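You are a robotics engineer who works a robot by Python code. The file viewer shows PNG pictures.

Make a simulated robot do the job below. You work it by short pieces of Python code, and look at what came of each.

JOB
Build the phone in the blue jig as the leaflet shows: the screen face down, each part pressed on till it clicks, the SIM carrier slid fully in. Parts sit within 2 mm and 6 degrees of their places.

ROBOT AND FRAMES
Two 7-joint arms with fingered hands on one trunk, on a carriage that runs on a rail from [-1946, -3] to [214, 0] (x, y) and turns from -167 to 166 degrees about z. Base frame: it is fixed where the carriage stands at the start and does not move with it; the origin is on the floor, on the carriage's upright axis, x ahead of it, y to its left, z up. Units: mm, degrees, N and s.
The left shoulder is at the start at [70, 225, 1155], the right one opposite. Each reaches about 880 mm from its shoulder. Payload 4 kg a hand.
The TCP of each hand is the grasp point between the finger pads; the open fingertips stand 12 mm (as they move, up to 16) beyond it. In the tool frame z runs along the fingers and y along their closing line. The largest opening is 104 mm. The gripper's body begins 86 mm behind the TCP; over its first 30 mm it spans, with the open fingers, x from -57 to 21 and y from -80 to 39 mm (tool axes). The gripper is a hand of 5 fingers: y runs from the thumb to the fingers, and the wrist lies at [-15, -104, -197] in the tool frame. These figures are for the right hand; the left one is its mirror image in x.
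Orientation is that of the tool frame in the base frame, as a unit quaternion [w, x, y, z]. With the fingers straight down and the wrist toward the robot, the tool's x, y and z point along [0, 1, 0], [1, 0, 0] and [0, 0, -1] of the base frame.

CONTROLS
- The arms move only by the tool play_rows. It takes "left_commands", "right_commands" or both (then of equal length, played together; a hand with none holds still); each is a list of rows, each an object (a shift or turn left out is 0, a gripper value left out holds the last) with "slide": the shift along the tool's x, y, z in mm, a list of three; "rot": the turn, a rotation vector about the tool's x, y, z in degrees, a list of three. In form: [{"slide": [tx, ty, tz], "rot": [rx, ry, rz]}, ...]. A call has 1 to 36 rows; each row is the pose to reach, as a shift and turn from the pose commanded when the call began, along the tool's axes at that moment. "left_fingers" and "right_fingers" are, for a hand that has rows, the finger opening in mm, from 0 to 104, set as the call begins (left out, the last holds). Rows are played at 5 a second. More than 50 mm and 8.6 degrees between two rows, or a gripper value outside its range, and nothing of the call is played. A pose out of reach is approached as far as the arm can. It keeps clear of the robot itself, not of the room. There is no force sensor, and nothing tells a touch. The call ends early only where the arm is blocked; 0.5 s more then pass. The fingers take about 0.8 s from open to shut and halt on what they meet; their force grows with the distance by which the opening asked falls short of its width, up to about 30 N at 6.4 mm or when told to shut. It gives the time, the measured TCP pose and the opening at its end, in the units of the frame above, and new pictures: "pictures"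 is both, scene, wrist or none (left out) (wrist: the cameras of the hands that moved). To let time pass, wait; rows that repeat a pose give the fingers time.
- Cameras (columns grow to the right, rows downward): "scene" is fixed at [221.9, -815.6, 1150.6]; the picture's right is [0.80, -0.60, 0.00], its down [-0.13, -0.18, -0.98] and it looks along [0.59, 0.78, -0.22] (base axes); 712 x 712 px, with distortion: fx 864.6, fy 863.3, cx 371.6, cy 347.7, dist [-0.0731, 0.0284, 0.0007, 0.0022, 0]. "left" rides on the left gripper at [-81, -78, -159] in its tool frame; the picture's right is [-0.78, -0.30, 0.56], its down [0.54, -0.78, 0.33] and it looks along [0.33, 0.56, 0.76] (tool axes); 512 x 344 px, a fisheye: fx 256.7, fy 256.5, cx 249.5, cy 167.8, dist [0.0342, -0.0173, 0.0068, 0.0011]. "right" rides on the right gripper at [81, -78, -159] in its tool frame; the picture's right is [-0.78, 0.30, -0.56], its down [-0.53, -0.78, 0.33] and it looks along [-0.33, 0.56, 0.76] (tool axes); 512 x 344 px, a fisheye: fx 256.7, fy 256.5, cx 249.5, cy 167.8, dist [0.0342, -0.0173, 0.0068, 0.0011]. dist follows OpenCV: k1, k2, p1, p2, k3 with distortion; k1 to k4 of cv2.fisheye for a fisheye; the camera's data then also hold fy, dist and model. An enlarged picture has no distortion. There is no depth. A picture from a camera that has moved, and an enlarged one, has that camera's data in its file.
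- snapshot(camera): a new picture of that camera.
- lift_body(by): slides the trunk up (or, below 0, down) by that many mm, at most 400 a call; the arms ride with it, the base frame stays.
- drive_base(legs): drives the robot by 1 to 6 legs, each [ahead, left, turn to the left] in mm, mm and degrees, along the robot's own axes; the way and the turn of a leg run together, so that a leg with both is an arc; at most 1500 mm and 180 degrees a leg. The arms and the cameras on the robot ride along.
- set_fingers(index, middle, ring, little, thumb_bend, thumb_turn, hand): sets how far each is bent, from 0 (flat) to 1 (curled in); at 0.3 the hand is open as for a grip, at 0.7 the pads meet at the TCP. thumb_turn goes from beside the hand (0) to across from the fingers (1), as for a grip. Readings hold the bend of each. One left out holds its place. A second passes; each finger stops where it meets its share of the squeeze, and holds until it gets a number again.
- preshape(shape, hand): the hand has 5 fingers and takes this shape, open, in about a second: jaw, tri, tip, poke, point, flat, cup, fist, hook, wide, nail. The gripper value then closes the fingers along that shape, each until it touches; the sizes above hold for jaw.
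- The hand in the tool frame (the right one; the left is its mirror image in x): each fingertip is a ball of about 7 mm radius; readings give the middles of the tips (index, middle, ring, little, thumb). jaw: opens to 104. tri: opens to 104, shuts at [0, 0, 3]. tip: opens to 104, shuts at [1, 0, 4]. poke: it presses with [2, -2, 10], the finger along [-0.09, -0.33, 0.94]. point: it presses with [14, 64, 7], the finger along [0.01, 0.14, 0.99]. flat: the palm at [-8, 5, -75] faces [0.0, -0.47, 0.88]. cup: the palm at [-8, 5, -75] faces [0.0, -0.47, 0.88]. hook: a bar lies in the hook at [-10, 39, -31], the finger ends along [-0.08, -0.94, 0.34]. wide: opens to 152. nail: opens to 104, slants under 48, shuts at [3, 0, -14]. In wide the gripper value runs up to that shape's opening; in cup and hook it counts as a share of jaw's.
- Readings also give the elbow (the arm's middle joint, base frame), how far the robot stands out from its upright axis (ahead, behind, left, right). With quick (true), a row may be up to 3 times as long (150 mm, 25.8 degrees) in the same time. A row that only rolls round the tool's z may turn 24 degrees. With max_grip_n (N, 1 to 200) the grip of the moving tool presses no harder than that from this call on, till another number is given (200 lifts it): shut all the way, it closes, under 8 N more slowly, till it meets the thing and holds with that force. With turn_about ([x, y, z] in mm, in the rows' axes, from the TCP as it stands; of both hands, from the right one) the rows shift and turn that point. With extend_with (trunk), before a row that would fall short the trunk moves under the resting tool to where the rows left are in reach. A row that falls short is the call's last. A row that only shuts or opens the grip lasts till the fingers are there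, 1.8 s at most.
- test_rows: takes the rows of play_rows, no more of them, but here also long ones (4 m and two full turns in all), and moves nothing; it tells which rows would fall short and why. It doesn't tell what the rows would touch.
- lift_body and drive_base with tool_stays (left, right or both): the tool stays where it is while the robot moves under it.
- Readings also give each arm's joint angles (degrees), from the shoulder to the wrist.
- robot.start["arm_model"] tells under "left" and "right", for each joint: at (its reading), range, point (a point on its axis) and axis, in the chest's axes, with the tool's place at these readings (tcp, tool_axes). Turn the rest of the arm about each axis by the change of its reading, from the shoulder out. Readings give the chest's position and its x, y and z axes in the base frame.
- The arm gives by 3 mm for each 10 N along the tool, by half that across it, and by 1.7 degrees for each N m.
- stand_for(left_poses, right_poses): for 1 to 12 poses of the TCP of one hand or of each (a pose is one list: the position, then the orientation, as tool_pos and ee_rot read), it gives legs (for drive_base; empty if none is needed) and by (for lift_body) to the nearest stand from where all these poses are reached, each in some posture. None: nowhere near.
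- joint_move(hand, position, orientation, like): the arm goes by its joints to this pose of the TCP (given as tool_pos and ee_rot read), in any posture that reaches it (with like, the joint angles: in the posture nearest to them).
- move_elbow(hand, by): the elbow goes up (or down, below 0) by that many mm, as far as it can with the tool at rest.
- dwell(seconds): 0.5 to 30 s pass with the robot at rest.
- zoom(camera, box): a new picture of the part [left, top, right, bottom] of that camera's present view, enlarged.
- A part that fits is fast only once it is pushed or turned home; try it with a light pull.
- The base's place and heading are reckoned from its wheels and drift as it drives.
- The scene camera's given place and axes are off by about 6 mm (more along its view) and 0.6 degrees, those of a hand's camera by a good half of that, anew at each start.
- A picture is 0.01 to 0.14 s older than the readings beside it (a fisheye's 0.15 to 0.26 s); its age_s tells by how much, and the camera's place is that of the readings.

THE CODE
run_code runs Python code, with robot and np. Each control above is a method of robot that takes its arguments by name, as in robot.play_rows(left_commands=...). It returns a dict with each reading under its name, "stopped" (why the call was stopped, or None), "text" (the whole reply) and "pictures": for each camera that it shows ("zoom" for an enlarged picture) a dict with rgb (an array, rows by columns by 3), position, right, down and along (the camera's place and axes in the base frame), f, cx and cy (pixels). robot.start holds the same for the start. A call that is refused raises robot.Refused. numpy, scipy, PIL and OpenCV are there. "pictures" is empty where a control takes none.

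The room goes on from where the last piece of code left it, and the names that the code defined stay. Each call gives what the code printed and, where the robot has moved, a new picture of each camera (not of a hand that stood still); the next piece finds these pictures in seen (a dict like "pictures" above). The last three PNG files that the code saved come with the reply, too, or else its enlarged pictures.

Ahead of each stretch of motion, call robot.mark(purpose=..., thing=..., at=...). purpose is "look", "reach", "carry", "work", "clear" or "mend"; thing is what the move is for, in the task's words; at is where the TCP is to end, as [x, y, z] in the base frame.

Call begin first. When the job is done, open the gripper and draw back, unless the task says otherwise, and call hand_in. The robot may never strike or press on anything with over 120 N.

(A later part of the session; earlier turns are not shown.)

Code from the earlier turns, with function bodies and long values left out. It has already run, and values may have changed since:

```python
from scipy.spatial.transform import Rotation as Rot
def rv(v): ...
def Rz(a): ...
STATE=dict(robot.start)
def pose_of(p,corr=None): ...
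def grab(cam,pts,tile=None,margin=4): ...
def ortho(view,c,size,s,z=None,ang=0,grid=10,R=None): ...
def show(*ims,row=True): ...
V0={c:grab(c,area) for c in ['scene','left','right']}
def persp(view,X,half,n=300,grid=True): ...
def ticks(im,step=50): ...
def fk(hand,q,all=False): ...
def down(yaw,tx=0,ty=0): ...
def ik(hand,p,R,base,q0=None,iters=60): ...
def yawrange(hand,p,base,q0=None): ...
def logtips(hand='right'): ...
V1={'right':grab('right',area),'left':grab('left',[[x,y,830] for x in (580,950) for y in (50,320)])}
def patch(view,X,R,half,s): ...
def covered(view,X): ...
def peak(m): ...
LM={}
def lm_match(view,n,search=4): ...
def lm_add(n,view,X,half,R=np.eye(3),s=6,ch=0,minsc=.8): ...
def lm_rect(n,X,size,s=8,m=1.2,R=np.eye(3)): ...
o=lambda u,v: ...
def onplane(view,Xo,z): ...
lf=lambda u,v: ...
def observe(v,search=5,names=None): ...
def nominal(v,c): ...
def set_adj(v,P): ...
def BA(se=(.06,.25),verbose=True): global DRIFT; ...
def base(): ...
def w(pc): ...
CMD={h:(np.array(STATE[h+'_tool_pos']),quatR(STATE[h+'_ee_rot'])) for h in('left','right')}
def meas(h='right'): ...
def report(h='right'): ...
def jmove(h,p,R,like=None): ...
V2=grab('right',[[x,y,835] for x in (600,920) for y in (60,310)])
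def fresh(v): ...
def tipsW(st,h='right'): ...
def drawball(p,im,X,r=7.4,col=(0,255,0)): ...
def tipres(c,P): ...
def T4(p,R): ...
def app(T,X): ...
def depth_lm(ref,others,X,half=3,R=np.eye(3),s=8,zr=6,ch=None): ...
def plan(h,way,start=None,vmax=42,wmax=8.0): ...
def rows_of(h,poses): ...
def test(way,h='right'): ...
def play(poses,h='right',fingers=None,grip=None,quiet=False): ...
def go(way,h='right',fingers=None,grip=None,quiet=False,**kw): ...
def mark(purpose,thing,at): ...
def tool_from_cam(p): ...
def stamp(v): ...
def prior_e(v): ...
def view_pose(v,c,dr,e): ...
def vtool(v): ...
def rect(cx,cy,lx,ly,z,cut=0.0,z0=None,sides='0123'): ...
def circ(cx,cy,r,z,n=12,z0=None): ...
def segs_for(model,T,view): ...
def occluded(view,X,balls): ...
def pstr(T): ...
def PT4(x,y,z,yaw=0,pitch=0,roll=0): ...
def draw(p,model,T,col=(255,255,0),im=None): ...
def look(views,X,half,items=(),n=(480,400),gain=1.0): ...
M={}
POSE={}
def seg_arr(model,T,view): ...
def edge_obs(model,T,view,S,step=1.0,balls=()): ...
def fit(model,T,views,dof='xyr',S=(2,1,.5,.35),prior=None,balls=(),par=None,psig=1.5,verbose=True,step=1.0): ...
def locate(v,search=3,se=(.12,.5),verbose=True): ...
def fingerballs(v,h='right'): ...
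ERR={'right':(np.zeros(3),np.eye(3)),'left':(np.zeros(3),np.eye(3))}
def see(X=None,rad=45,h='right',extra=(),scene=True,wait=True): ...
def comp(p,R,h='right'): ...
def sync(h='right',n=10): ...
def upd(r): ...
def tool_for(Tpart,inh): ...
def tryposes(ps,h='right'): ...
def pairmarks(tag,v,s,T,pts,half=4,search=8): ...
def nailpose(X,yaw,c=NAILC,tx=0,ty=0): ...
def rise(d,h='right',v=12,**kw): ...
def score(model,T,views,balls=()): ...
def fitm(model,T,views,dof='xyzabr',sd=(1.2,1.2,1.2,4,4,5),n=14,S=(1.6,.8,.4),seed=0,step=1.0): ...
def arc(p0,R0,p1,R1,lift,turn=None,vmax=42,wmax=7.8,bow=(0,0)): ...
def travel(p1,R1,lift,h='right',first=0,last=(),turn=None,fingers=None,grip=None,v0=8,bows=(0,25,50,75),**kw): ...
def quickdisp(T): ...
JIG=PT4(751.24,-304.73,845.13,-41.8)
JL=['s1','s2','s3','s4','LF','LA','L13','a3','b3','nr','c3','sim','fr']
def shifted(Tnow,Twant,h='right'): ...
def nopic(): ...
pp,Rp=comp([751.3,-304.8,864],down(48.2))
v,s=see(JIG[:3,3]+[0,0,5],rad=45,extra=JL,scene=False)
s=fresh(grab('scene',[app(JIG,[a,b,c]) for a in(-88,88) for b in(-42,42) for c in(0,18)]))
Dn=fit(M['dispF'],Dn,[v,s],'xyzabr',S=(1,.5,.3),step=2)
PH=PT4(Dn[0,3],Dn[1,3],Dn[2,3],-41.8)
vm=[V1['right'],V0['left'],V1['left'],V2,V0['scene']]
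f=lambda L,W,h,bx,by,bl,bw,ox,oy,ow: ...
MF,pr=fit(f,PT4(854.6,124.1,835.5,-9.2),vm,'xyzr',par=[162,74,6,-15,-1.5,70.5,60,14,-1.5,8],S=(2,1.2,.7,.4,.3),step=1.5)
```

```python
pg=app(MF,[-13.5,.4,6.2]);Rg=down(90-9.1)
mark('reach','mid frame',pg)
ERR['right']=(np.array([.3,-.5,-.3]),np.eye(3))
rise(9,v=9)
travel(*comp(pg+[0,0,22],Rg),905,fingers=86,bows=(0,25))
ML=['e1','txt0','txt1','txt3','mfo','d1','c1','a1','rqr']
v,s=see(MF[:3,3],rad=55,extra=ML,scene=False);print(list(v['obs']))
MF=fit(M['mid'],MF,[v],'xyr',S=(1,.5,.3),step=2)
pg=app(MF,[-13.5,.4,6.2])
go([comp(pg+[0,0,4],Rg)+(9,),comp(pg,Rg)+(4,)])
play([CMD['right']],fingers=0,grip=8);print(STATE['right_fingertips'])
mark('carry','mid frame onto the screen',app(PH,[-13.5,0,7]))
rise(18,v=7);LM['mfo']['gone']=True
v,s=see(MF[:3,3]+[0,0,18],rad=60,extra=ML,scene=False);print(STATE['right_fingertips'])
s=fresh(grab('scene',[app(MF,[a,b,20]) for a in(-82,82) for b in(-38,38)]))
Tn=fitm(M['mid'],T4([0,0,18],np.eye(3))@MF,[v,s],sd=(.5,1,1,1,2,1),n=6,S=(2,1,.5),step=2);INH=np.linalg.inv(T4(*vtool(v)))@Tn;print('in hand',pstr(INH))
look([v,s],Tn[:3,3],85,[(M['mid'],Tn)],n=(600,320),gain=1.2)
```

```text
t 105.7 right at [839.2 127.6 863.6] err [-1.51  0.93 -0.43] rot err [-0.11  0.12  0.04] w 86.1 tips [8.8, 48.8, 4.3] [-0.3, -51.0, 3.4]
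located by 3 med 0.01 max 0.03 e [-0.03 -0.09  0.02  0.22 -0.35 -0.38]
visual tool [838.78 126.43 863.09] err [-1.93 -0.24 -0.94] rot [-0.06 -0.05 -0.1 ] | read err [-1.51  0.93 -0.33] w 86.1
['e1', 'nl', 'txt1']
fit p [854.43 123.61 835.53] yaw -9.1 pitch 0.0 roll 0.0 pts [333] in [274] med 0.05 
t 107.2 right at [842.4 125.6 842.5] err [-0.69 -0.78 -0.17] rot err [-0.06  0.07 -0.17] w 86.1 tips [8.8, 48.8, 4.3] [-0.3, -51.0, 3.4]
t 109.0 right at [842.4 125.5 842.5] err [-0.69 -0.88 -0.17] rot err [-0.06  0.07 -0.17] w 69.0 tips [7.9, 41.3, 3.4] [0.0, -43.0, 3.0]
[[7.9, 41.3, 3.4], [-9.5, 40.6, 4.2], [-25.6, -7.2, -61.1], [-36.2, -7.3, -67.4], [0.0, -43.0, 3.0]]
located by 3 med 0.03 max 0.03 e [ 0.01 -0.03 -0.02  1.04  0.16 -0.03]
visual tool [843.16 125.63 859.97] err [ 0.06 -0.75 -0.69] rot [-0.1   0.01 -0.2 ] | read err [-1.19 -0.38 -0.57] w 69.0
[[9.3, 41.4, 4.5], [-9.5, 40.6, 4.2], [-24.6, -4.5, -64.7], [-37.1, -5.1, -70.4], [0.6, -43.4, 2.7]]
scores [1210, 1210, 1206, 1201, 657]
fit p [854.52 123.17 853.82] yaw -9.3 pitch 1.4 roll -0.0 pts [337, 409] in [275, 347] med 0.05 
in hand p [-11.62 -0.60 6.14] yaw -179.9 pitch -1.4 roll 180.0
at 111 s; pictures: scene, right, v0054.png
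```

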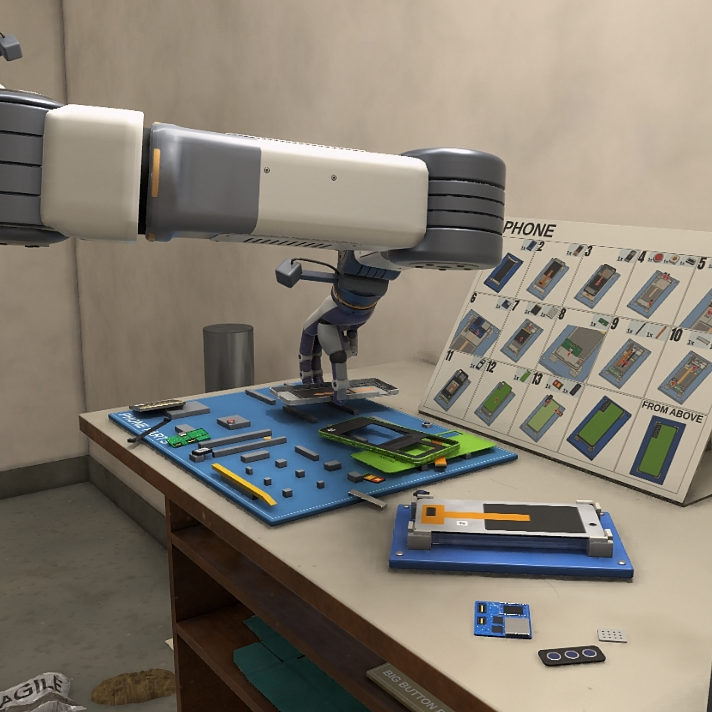

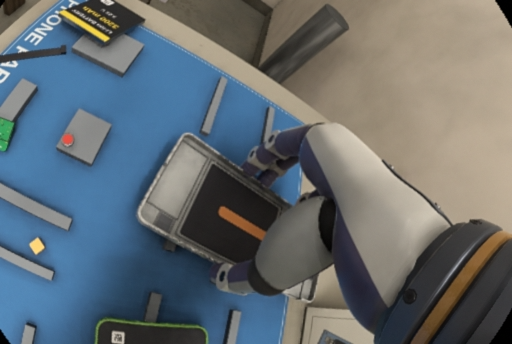

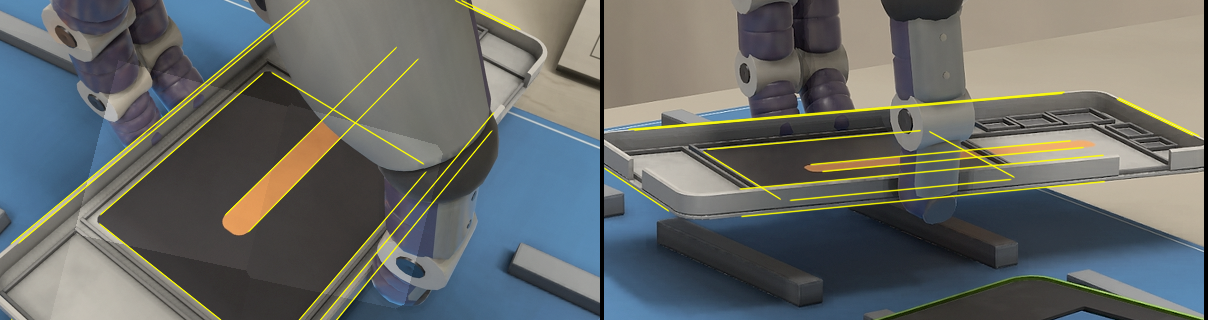

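```python
JL=['s1','s2','s3','s4','LF','LA','L13','a3','b3','nr','c3','sim','fr']
MID_T=JIG@PT4(0,0,1.97+1.25)
INH0=T4(INH[:3,3],INH[:3,:3]@rv([0,2,0]))
pt,Rt=tool_for(MID_T@PT4(0,0,13),INH0);ERR['right']=(np.array([-.5,-1.3,-.4]),np.eye(3))
travel(*comp(pt,Rt),890,bows=(15,40))
def seejig(zs=(0,20),rad=60,wait=True):
    v,s=see(JIG[:3,3]+[0,0,10],rad=rad,extra=JL,scene=False,wait=wait)
    s=fresh(grab('scene',[app(JIG,[a,b,c]) for a in(-88,88) for b in(-42,42) for c in zs]));s['balls']=v['balls'];return v,s
v,s=seejig()
Tn=fitm(M['mid'],T4(*vtool(v))@INH0,[v,s],sd=(.5,.7,1,1,2,1),n=6,S=(2,1,.5),step=2);INH=np.linalg.inv(T4(*vtool(v)))@Tn;print('in hand',pstr(INH),STATE['right_grip_width']);print('off',pstr(np.linalg.inv(MID_T)@Tn))
look([s],JIG[:3,3]+[0,0,8],100,[(M['mid'],Tn)],n=(1000,320),gain=1.2)
```

```text
t 113.4 right at [ 744.4 -296.4  868.2] err [ 1.19 -1.38  1.01] rot err [ 0.    0.45 -0.02] w 69.0 tips [9.3, 41.4, 4.5] [0.6, -43.4, 2.7]
located by 17 med 0.07 max 2.26 e [-0.    0.01  0.03 -0.3  -0.61 -1.3 ]
visual tool [ 744.27 -297.09  867.18] err [ 1.06 -2.07 -0.01] rot [-0.16  0.4   0.05] | read err [ 1.29 -1.08  1.31] w 69.0
scores [1168, 1168, 1168, 1167, 1167]
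fit p [753.03 -305.57 861.21] yaw -41.7 pitch -1.4 roll -0.4 pts [316, 420] in [213, 362] med 0.06 
in hand p [-11.83 -0.47 6.64] yaw -180.0 pitch -1.8 roll -180.0 69.0
off p [1.90 0.57 12.86] yaw 0.1 pitch -1.4 roll -0.4
at 114 s; pictures: scene, right, v0055.png
```

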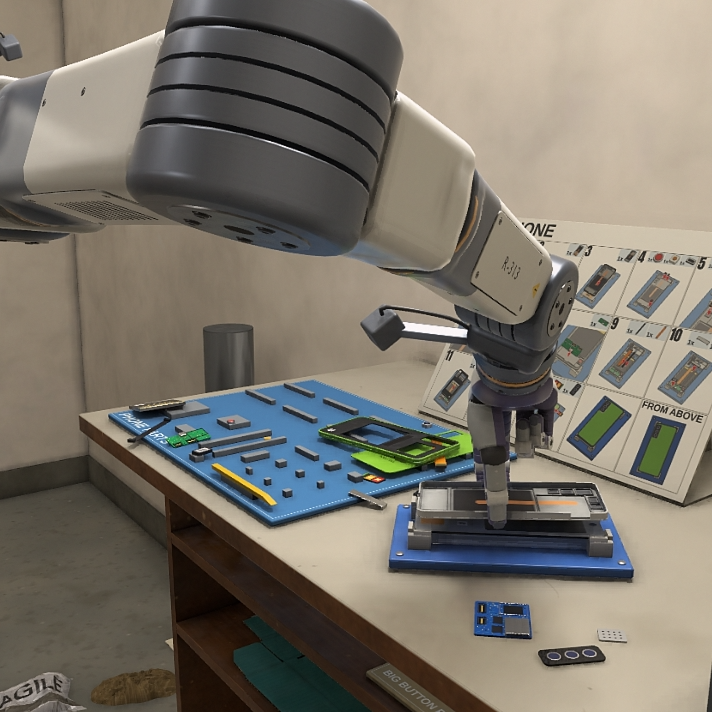

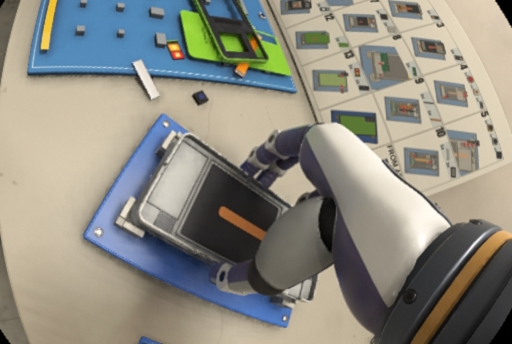

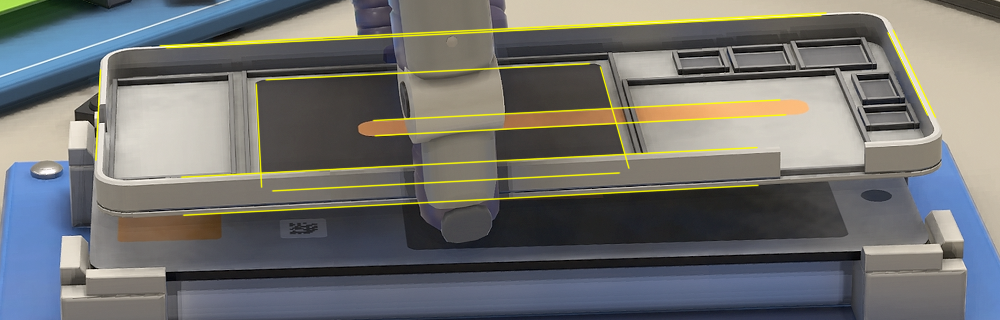

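```python
MID_T=JIG@PT4(.2,.2,1.97+1.25)
go([shifted(Tn,MID_T@PT4(0,0,6))+(4,),shifted(Tn,MID_T@PT4(0,0,3.2))+(3,)],quiet=True)
v,s=seejig()
Tn=fitm(M['mid'],T4(*vtool(v))@INH,[v,s],sd=(.4,.5,.5,.5,1,.5),n=3,S=(1.5,.8,.4),step=2);print('off',pstr(np.linalg.inv(MID_T)@Tn));nopic()
```

```text
located by 17 med 0.04 max 0.40 e [ 0.    0.12  0.04  0.25 -0.53 -0.04]
visual tool [ 741.97 -295.83  858.02] err [ 0.17 -1.55  0.14] rot [-0.17  0.3   0.09] | read err [ 0.1  -0.12  0.11] w 68.9
scores [1185, 1185, 1184]
fit p [750.42 -304.13 851.91] yaw -42.1 pitch -0.1 roll 0.1 pts [327, 413] in [263, 346] med 0.06 
off p [-1.21 -0.30 3.56] yaw -0.3 pitch -0.1 roll 0.1
at 116 s; pictures: scene, right, blank.png
```

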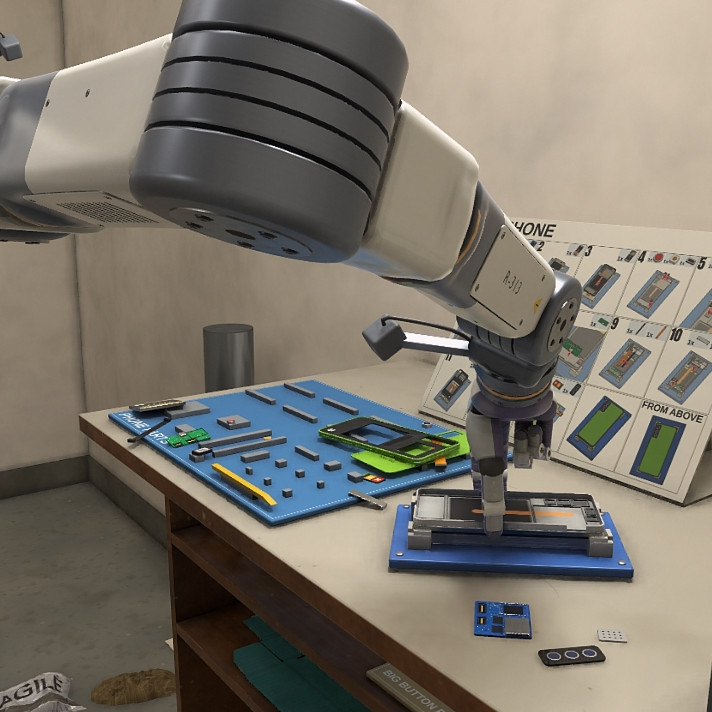

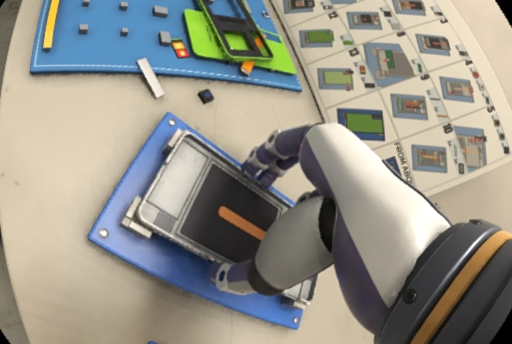

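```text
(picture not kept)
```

```python
go([shifted(Tn,MID_T@PT4(-.1,0,2.9))+(1.5,),shifted(Tn,MID_T@PT4(-.1,0,-.3))+(1.6,)],quiet=True)
v,s=seejig((0,10))
Tn=fitm(M['mid'],T4(*vtool(v))@INH,[v,s],sd=(.4,.5,.5,.5,1,.5),n=3,S=(1.5,.8,.4),step=2);print('off',pstr(np.linalg.inv(MID_T)@Tn))
show(*[persp(s,app(JIG,[a,-37,3]),22,(440,260))['rgb'] for a in(-68,25,68)])
```

```text
located by 18 med 0.05 max 0.38 e [-0.06  0.03  0.01 -0.16 -0.38 -0.65]
visual tool [ 742.72 -296.13  854.92] err [-0.07 -1.28  0.87] rot [-0.16  0.17 -0.19] | read err [-0.49 -0.96  2.16] w 68.9
scores [1177, 1176, 1176]
fit p [751.16 -304.47 849.26] yaw -42.1 pitch -0.4 roll 0.0 pts [329, 407] in [260, 343] med 0.06 
off p [-0.43 -0.05 0.91] yaw -0.3 pitch -0.4 roll 0.0
at 117 s; pictures: scene, right, v0056.png
```

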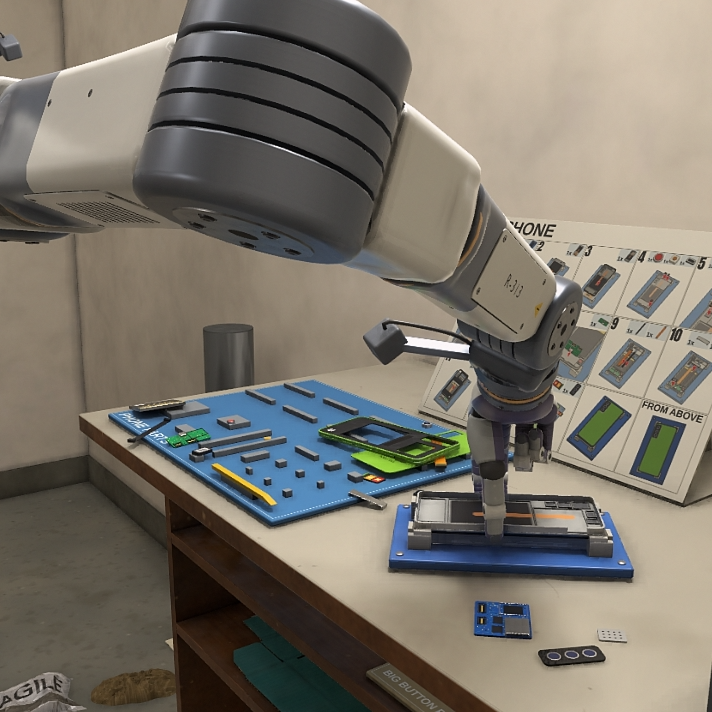

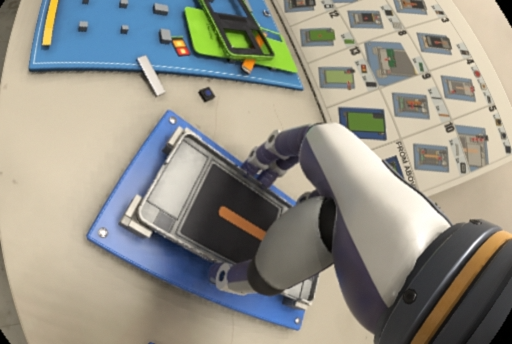

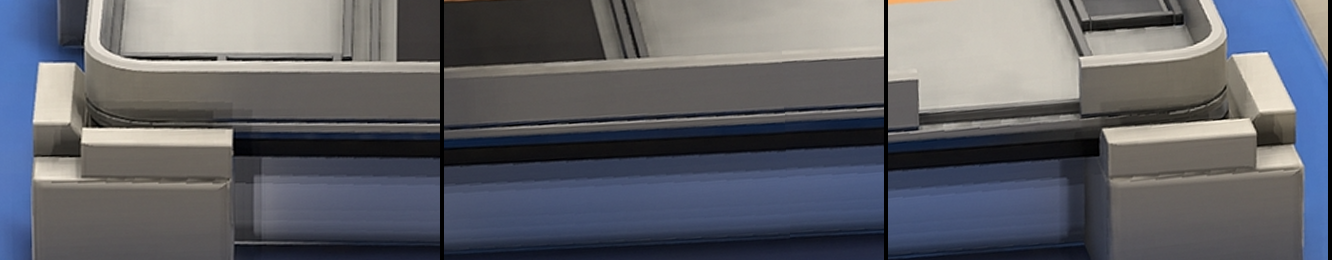

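```python
def scenefit(model,T,dof='xzab',S=(1.2,.6,.3),ref=None,step=1.5,zs=(0,10),wait=True):
    if wait: upd(robot.dwell(seconds=.5))
    s=fresh(grab('scene',[app(JIG,[a,b,c]) for a in(-88,88) for b in(-42,42) for c in zs]))
    T=fit(model,T,[s],dof,S=S,step=step,verbose=ref is None)
    if ref is not None: print('off',pstr(np.linalg.inv(ref)@T))
    return T,s
mark('work','mid frame, press till it clicks',app(PH,[0,0,8]))
play([CMD['right']]*2,fingers=86,quiet=True)
pp,Rp=comp(app(PH,[0,0,1.25+12.1+9]),down(48.2));pp[2]=PH[2,3]+22.4;go([(pp,Rp,8)],quiet=True,wmax=4)
play([CMD['right']]*3,fingers=24,grip=200,quiet=True)
v,s=seejig((0,10),wait=False)
Tn=fit(M['mid'],Tn,[v,s],'xyzabr',S=(1.2,.6,.3),step=2);print('before press',pstr(np.linalg.inv(MID_T)@Tn))
go([(pp-[0,0,7.5],Rp,7.5),(pp-[0,0,17],Rp,2.5)])
v,s=seejig((0,10))
Tn=fit(M['mid'],Tn,[v,s],'xyzabr',S=(1.2,.6,.3),step=2);print('pressed',pstr(np.linalg.inv(MID_T)@Tn))
show(*[persp(s,app(JIG,[a,-37,3]),22,(440,260))['rgb'] for a in(-68,25,68)])
```

```text
located by 20 med 0.07 max 1.26 e [ 0.04  0.1   0.02 -0.49 -0.61 -0.34]
visual tool [ 752.06 -304.13  868.92] err [ 0.34 -0.78 -0.58] rot [-0.08  0.11 -0.03] | read err [ 0.78 -0.05  0.1 ] w 24.1
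fit p [750.99 -304.48 849.45] yaw -42.0 pitch -0.0 roll 0.0 pts [384, 431] in [296, 358] med 0.05 
before press p [-0.55 -0.18 1.10] yaw -0.2 pitch -0.0 roll 0.0
t 123.0 right at [ 751.9 -303.   861.2] err [0.18 0.35 8.7 ] rot err [-0.31  0.1  -0.23] w 25.3 tips [8.7, 18.4, 3.9] [-0.2, -19.1, 3.4]
located by 18 med 0.06 max 2.96 e [-0.06  0.04 -0.06 -0.04 -0.7  -0.91]
visual tool [ 752.06 -303.67  859.87] err [ 0.34 -0.32  7.38] rot [-0.39  0.08 -0.14] | read err [0.18 0.65 9.  ] w 24.1
fit p [751.23 -304.38 848.18] yaw -42.0 pitch -0.1 roll 0.1 pts [374, 415] in [281, 330] med 0.05 
pressed p [-0.44 0.06 -0.17] yaw -0.2 pitch -0.1 roll 0.1
at 124 s; pictures: scene, right, v0057.png
```

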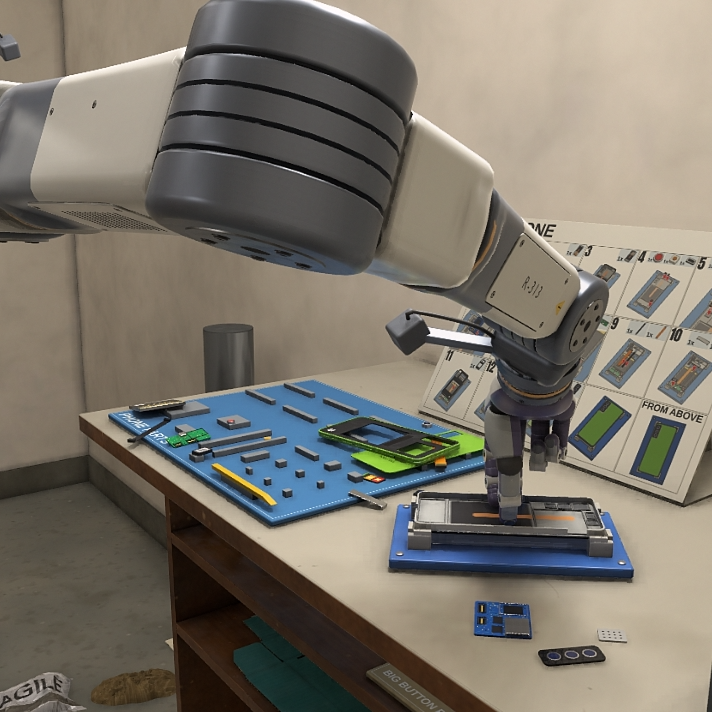

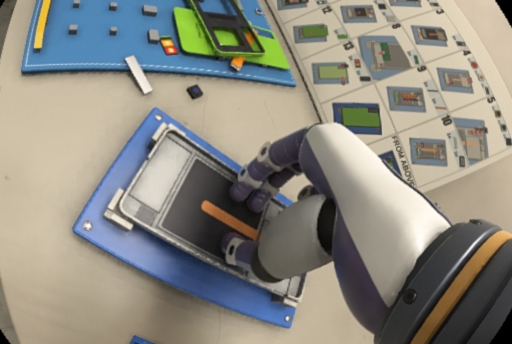

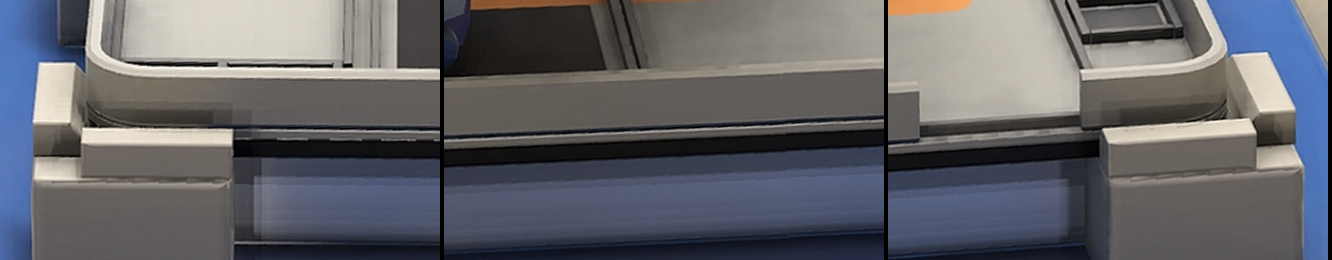

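```python
mark('clear','mid frame',(800,-290,900))
p,R=CMD['right'];ps=plan('right',[(p+[0,0,18],R,9)]);ps+=plan('right',[((825,-270,905),down(25),35)],start=ps[-1]);assert tryposes(ps);play(ps,fingers=None)
v,s=see(JIG[:3,3]+[0,0,5],rad=75,extra=JL,scene=False);s=fresh(grab('scene',[app(JIG,[a,b,c]) for a in(-88,88) for b in(-42,42) for c in(0,10)]));VP=(v,s)
Tn=fit(M['mid'],Tn,[v,s],'xyzabr',S=(1.2,.6,.3),step=2);print('released',pstr(np.linalg.inv(MID_T)@Tn))
e=Rot.from_matrix(Tn[:3,:3]).as_euler('ZYX',degrees=True);PH=PT4(*Tn[:3,3],e[0])
show(ortho(v,app(PH,[42,0,0]),(80,84),11,ang=e[0],grid=5),ortho(v,app(PH,[-42,0,0]),(80,84),6,ang=e[0],grid=10))
```

```text
t 125.0 right at [ 826.8 -269.6  904.6] err [ 1.8  0.4 -0.4] rot err [-0.  0.  0.] w 22.5 tips [8.8, 19.4, 3.6] [0.0, -19.8, 3.4]
located by 7 med 0.06 max 0.35 e [-0.05  0.14  0.05 -0.98 -0.63  0.63]
visual tool [ 825.76 -271.42  904.01] err [ 0.76 -1.42 -0.99] rot [-0.03  0.04  0.07] | read err [ 2.6 -1.2 -1.4] w 22.5
fit p [751.29 -304.54 848.27] yaw -42.0 pitch 0.0 roll 0.0 pts [427, 472] in [247, 432] med 0.06 
released p [-0.29 -0.02 -0.08] yaw -0.2 pitch 0.0 roll 0.0
at 126 s; pictures: scene, right, v0058.png
```

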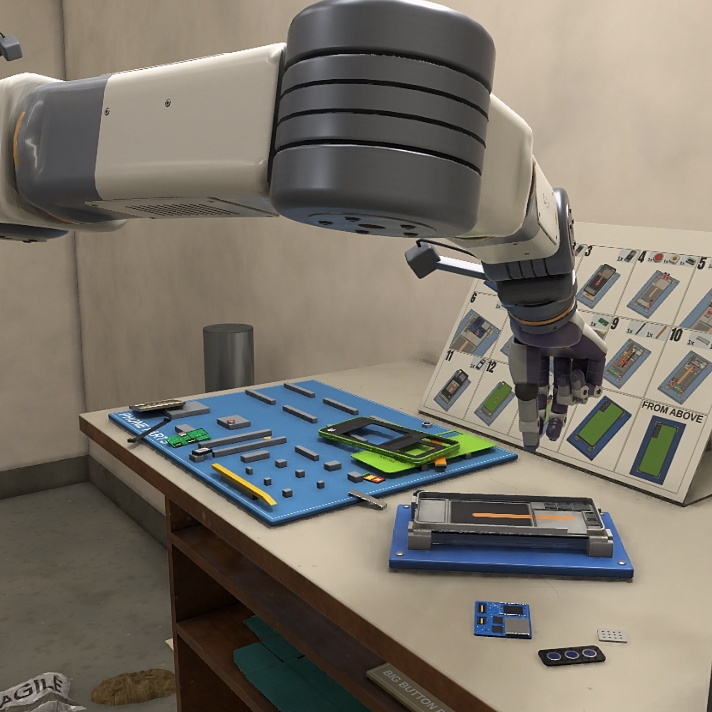

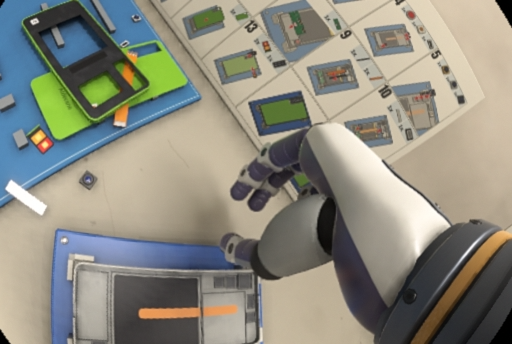

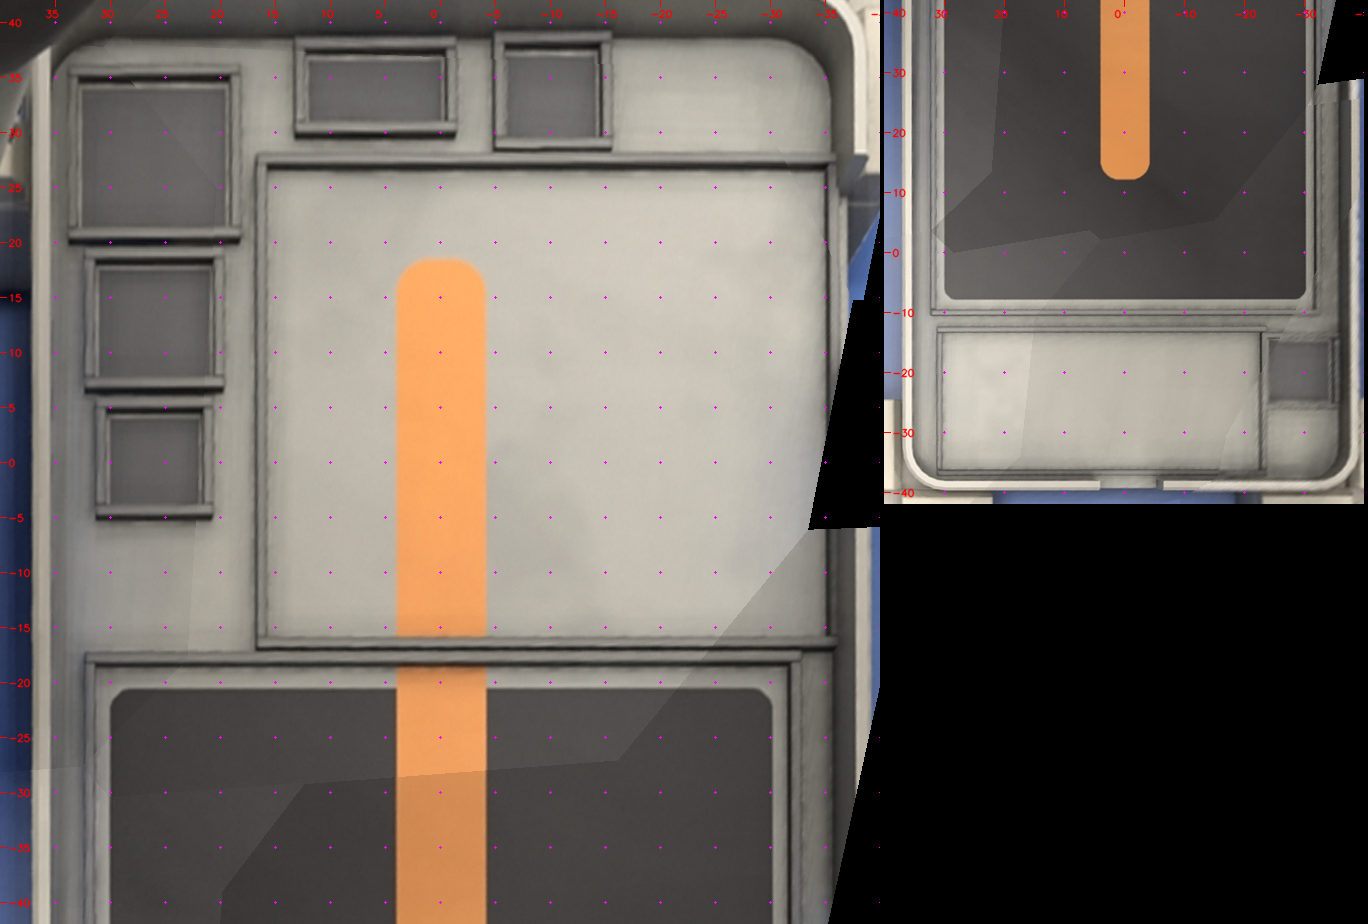

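```python
PHs=fit(M['mid'],PH,[s,],'xyr',S=(.6,.3),step=1);PHv=fit(M['mid'],PH,[v],'xyzr',S=(1,.5,.3),step=1)
show(ticks(persp(s,app(PH,[62,10,1]),27,(1100,560))['rgb']))
```

```text
fit p [751.24 -304.50 848.27] yaw -41.9 pitch 0.0 roll 0.0 pts [943] in [844] med 0.04 
fit p [751.38 -304.50 848.84] yaw -42.0 pitch 0.0 roll 0.0 pts [947] in [736] med 0.06
at 126 s; pictures: v0059.png
```

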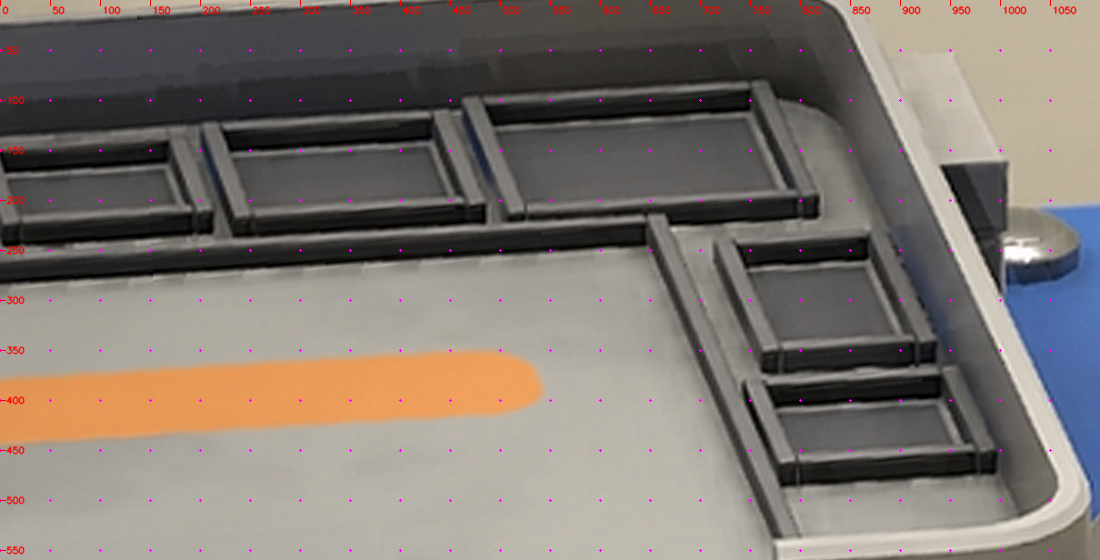

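```python
def reanchor(v,Tseen,Ttrue):
    """move a view so that a thing fitted at Tseen lies at Ttrue"""
    Dm=Ttrue@np.linalg.inv(Tseen);R,t=pose_of(v['raw']);set_adj(v,(Dm[:3,:3]@R,app(Dm,t)))
    if 'balls' in v and v['cam']!='scene': v['balls']=fingerballs(v,v['cam'])
PH=PHs;PHv=fit(M['mid'],PHv,[v],'xyzabr',S=(.5,.3),step=1,prior=[1,1,1,.2,.2,.2]);reanchor(v,PHv,PH)
PK={}
for n,p0 in dict(camK=(69,26,15.4,15.4),camS=(53.9,26,12.4,12.4),camG=(41.7,26,10.4,10.4),ear=(75,6,9,14.4),sens=(74.7,-10,10.6,10.6),board=(46.6,-9.5,44.6,52.6),batt=(-14.4,0,76.2,65),dau=(-67,4.2,25,54.4),motor=(-61.8,-29,12,12)).items():
    f=lambda cx,cy,lx,ly:rect(cx,cy,lx,ly,1.2,.8,z0=0)+rect(cx,cy,lx-1.7,ly-1.7,1.2,.8)
    best=None
    for dx in(-.5,0,.5):
        _,pr=fit(f,PH,[v,s],'',par=np.array(p0)+[dx,0,0,0],S=(.7,.45,.3),verbose=False,step=.7);sc=score(f(*pr),PH,[v,s])
        if best is None or sc>best[0]: best=(sc,pr)
    PK[n]=best[1];print(n,best[1],round(best[0]))
pk=sum([rect(*p,1.2,0) for p in PK.values()],[])
a=persp(v,app(PH,[55,0,1]),45,(700,620));b=persp(v,app(PH,[-62,0,1]),45,(600,620))
for q in(a,b): draw(q,pk,PH)
show(a['rgb'],b['rgb'])
```

```text
fit p [751.42 -304.45 849.16] yaw -42.0 pitch 0.3 roll 0.1 pts [951] in [795] med 0.06 
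camK [69.09 25.76 15.59 15.32] 146
camS [54.06 25.83 12.59 12.49] 109
camG [41.57 25.83 10.54 10.49] 88
ear [75.09  5.82  8.52 14.37] 112
sens [74.6  -9.98 10.49 10.69] 90
board [46.7  -9.61 44.43 52.4 ] 473
batt [-14.31   0.09  76.43  64.67] 717
dau [-66.94   4.42  24.31  53.75] 429
motor [-61.44 -28.99  12.29  12.46] 60
at 126 s; pictures: v0060.png
```

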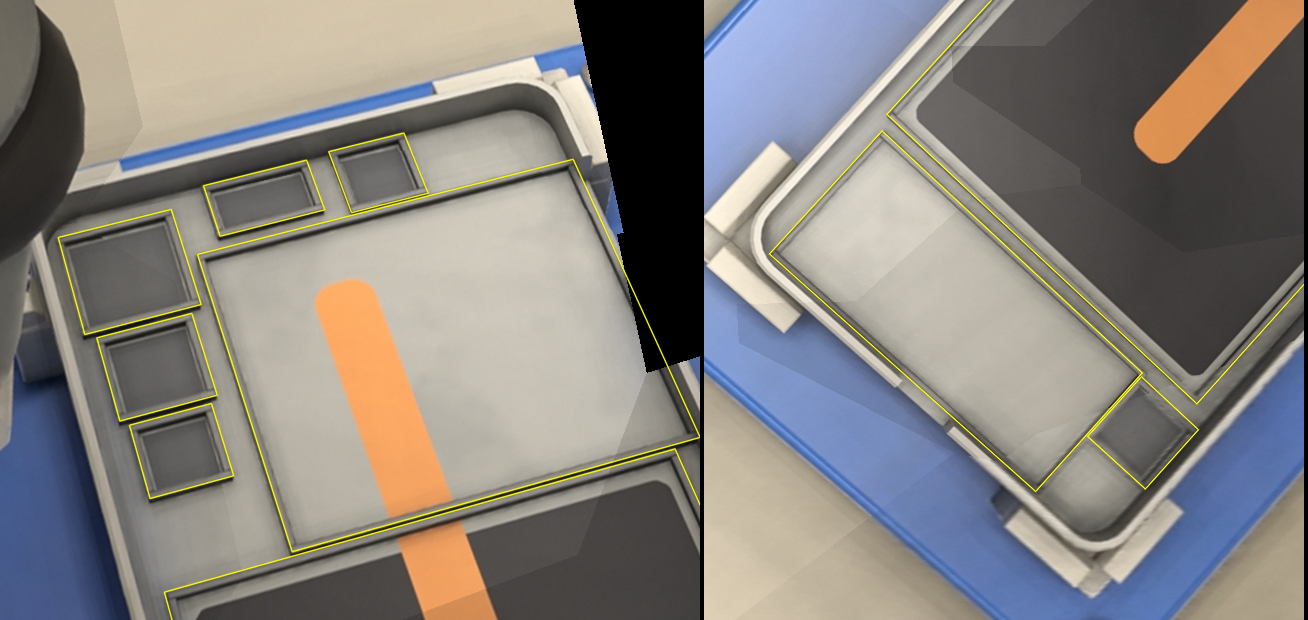

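```python
vr_=locate(stamp(grab('right',[[x,y,838] for x in(740,920) for y in(-150,50)])));sr=fresh(grab('scene',[[x,y,z] for x in(760,880) for y in(-140,50) for z in(830,848)]))
for X in[(781,22,843),(838,13,843),(847,-51,845),(832,-83,846),(866,-117,847),(797,-88,846)]: print(depth_lm(V1['right'],[V0['right'],V0['left']],X,half=4,zr=5))
f=lambda L,W,t,a1,b1,l1,w1,a2,b2,l2,w2,a3,b3,l3,w3:rect(0,0,L,W,0,9,z0=-t)+rect(a1,b1,l1,w1,0,1)+rect(a2,b2,l2,w2,0,1)+rect(a3,b3,l3,w3,0,1)
RF0=PT4(817.5,-43,844,-82,-2,0)
show(ortho(V1['right'],RF0[:3,3],(90,180),4.6,R=RF0[:3,:3]),ortho(vr_,RF0[:3,3],(90,180),4.6,R=RF0[:3,:3]))
show(persp(sr,(815,-50,840),95,(1300,330))['rgb'])
```

```text
located by 7 med 0.04 max 0.08 e [-0.06  0.02 -0.04 -1.34 -0.53  0.34]
(array([781.6 ,  22.46, 839.7 ]), 0.96)
(array([838.15,  13.06, 842.5 ]), 0.78)
(array([847.1 , -51.01, 844.7 ]), 0.57)
(array([833.02, -83.3 , 842.5 ]), 0.87)
(array([ 866.51, -117.22,  845.6 ]), 0.91)
(array([797.93, -88.42, 841.7 ]), 0.95)
at 126 s; pictures: v0061.png, v0062.png
```

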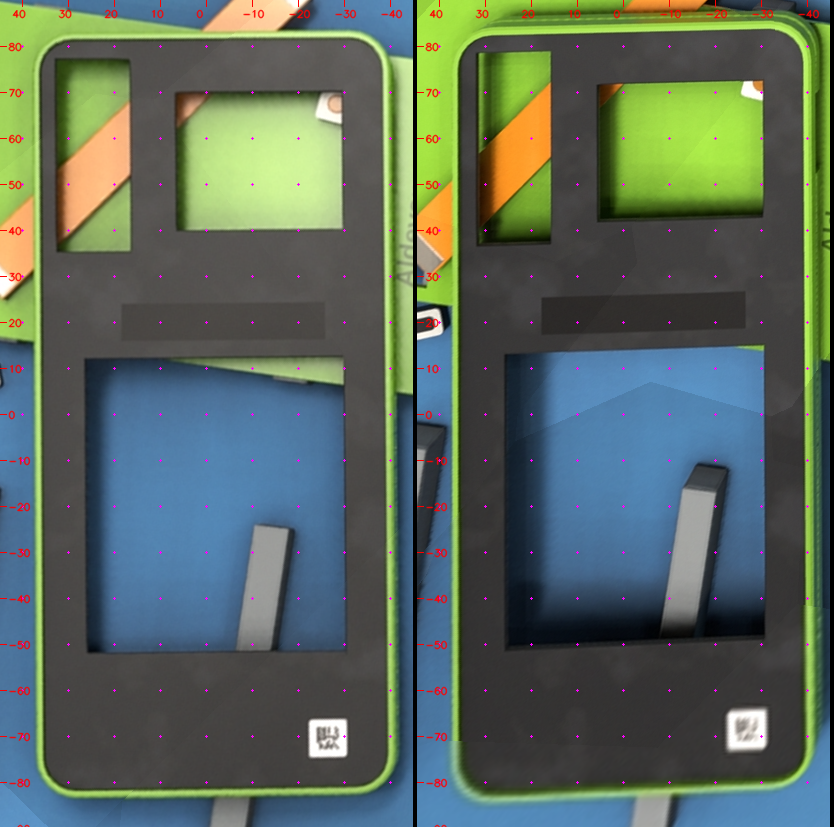

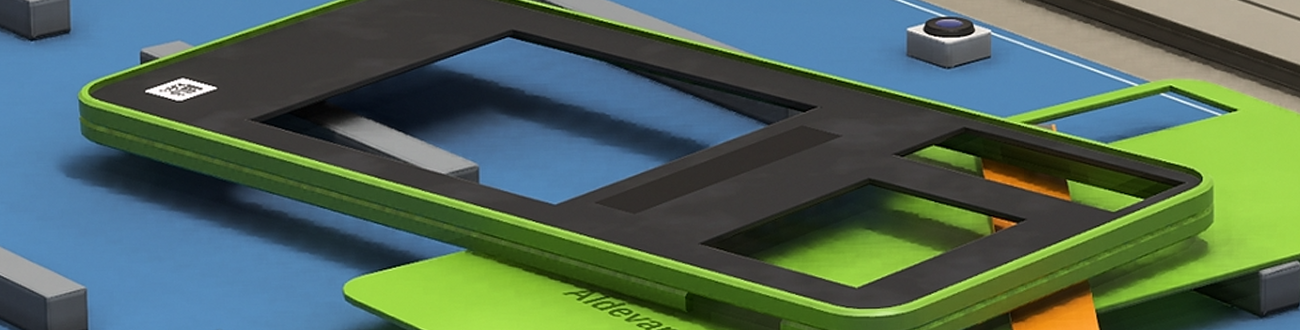

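```python
f=lambda L,W,h,t,a1,b1,l1,w1,a2,b2,l2,w2,a3,b3,l3,w3:rect(0,0,L,W,h,10,z0=-t,sides='012')+rect(-12,0,110,W,h,0,z0=-t,sides='3')+rect(a1,b1,l1,w1,0,1)+rect(a2,b2,l2,w2,0,1)+rect(a3,b3,l3,w3,0,1)
vv=[V1['right'],V0['right'],vr_,sr]
RF,pr=fit(f,RF0@PT4(0,-2,-1.3,0,0,2.5),vv,'xyzabr',par=[165.5,77.5,.8,5.2,-19.6,0,64,56,56.3,26.3,42,16.3,55,-9.5,30,36],S=(2,1.2,.7,.4,.3),step=1.5,psig=.7);M['rear']=f(*pr);RFP=pr
look([V1['right'],vr_,sr],RF[:3,3],92,[(M['rear'],RF)],n=(480,400))
print(app(RF,[[-8,38.7,pr[2]],[-8,38.7,-pr[3]],[-8,-38.7,pr[2]],[-8,-38.7,-pr[3]]]))
```

```text
fit p [815.49 -43.37 842.01] yaw -81.4 pitch -1.3 roll 1.8 pts [546, 527, 517, 508] in [373, 390, 498, 463] med 0.04 [163.19  75.99   0.97   5.36 -19.69   0.82  64.01  56.16  56.81  26.78  42.17  16.08  55.31  -9.22  30.16  36.1 ]
[[852.51 -29.66 844.01]
 [852.73 -29.77 837.69]
 [776.02 -41.24 841.61]
 [776.24 -41.34 835.28]]
at 126 s; pictures: v0063.png
```

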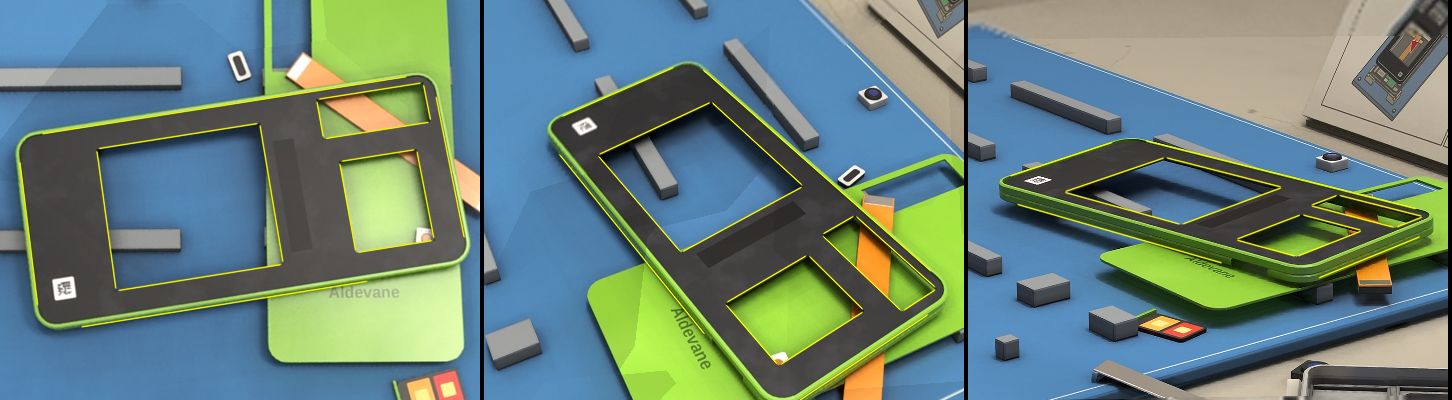

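```python
RF=RF@PT4(0,.8,0);pr=RFP.copy();pr[0]=165.6;pr[1]=77.6;pr[[5,9,13]]-=.8
RF,pr=fit(f,RF,vv,'xyzabr',par=pr,S=(.5,.3),step=1.5,psig=.3);M['rear']=f(*pr);RFP=pr
Rg=Rz(8.6)@rv([0,-2.3,0])@down(0);pg=app(RF,[-6,.3,0]);pg[2]=844.0;print(pg,pg+Rg@[8.5,49,4],pg+Rg@[0,-50.5,3])
mark('reach','rear frame lying on the sensor',pg)
ERR['right']=(np.array([0,-.6,-.4]),np.eye(3))
travel(*comp(pg+[0,0,20],Rg),905,fingers=85)
RL_=['c1','c2','c3','a1','a2','a3','d1','sim','ald','fr','L12','L13','L11','e1']
v,s=see(RF[:3,3],rad=60,extra=RL_,scene=False)
go([comp(pg+[0,0,4],Rg)+(8,),comp(pg,Rg)+(3,)])
v,s=see(RF[:3,3],rad=55,extra=RL_);p,R=vtool(v);print([p+R@STATE['right_fingertips'][i] for i in(0,1,4)])
look([v,s],pg,60,[(M['rear'],RF)],n=(600,340),gain=1.2)
```

```text
fit p [816.16 -43.10 842.03] yaw -81.5 pitch -1.3 roll 1.8 pts [538, 518, 545, 549] in [331, 373, 520, 471] med 0.05 [165.82  77.4    0.86   5.38 -19.52   0.11  64.01  56.15  56.97  26.13  42.17  16.07  55.49  -9.87  30.17  36.09]
[815.57 -37.12 844.  ] [862.86 -21.37 841.97] [765.79 -44.65 838.98]
t 127.4 right at [814.4 -37.8 862.1] err [-1.17 -1.28 -2.3 ] rot err [-0.01  0.02 -0.  ] w 82.9 tips [9.6, 48.4, 4.0] [0.5, -50.7, 2.6]
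located by 6 med 0.07 max 0.10 e [ 0.02  0.1  -0.06 -0.41 -0.18 -0.55]
visual tool [814.65 -37.96 862.53] err [-0.91 -1.44 -1.87] rot [0.04 0.19 0.07] | read err [-1.07 -1.18 -2.  ] w 82.9
t 129.0 right at [817.8 -37.4 845.8] err [ 1.32 -1.72 -0.07] rot err [0.1  0.3  0.23] w 82.9 tips [9.6, 48.4, 4.0] [0.5, -50.7, 2.6]
located by 5 med 0.07 max 0.16 e [ 0.04  0.04 -0.01 -0.75 -0.26 -0.51]
visual tool [816.46 -37.47 844.78] err [-0.02 -1.79 -1.09] rot [0.09 0.35 0.18] | read err [ 1.12 -1.72  0.03] w 82.9
[array([862.96, -20.63, 842.61]), array([866.15, -38.86, 842.91]), array([766.4 , -44.62, 840.29])]
at 130 s; pictures: scene, right, v0064.png
```

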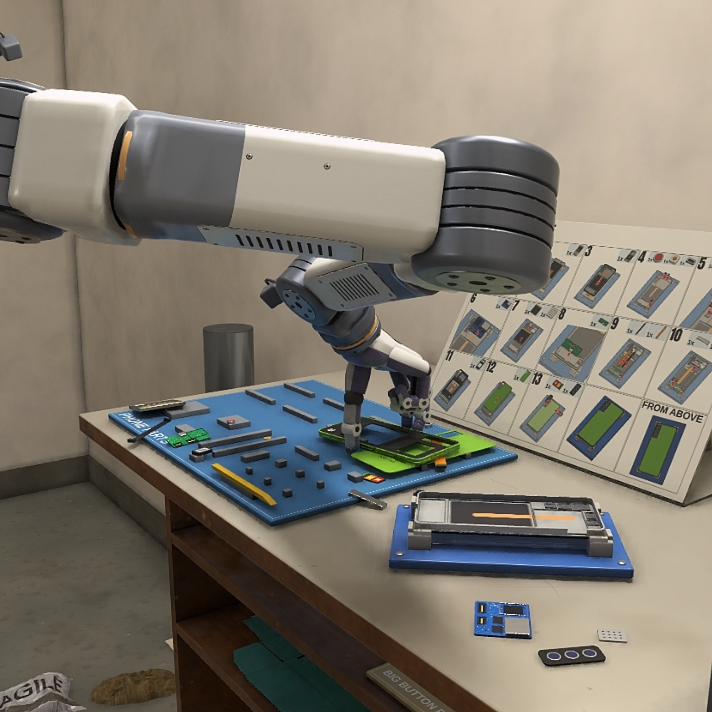

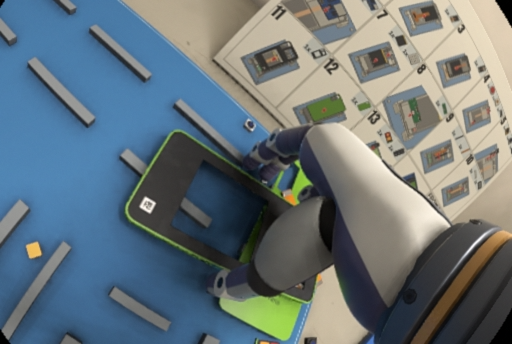

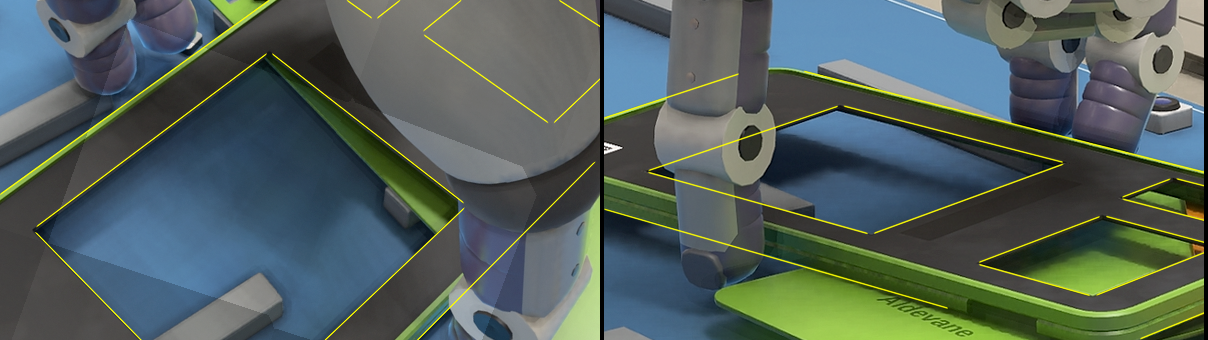

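```python
p,R=CMD['right'];go([(p+[-.3,-1.3,-1.4],R,2)],quiet=True)
play([CMD['right']],fingers=0,grip=7);print(STATE['right_fingertips'])
mark('carry','rear frame, off the sensor onto free bars',(829,130,841))
rise(20,v=6);LM['rqr']['gone']=True
v,s=see(RF[:3,3]+[0,0,18],rad=60,extra=RL_,scene=False);print(STATE['right_fingertips'])
s=fresh(grab('scene',[app(RF,[a,b,c]) for a in(-82,92) for b in(-38,38) for c in(-10,20)]))
Tn=fitm(M['rear'],T4([0,0,20],np.eye(3))@RF,[v,s],sd=(.5,1,1,1,2,1),n=6,S=(2,1,.5),step=2);INH=np.linalg.inv(T4(*vtool(v)))@Tn;print('in hand',pstr(INH))
look([v,s],Tn[:3,3]+[0,-20,-10],85,[(M['rear'],Tn)],n=(650,340),gain=1.2)
```

```text
t 131.4 right at [816.6 -37.3 844.2] err [ 0.42 -0.32 -0.27] rot err [0.19 0.22 0.23] w 73.0 tips [9.1, 44.7, 4.1] [0.6, -44.2, 2.8]
[[9.1, 44.7, 4.1], [-9.3, 44.0, 4.4], [-24.4, -7.4, -60.7], [-35.8, -7.5, -66.6], [0.6, -44.2, 2.8]]
located by 5 med 0.05 max 0.09 e [-0.04  0.1  -0.08  0.05 -0.32 -0.13]
visual tool [816.47 -37.92 862.48] err [ 0.3  -0.93 -1.99] rot [0.1  0.33 0.15] | read err [-0.38 -1.22 -1.17] w 72.7
[[9.1, 44.7, 4.1], [-9.3, 44.0, 4.4], [-26.6, -5.3, -65.0], [-37.3, -6.6, -70.0], [0.6, -44.2, 2.8]]
scores [754, 753, 751, 747, 698]
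fit p [817.93 -42.61 860.96] yaw -81.3 pitch -0.2 roll 1.6 pts [227, 364] in [126, 236] med 0.07 
in hand p [-4.86 0.67 1.54] yaw 179.9 pitch 0.3 roll 179.4
at 133 s; pictures: scene, right, v0065.png
```

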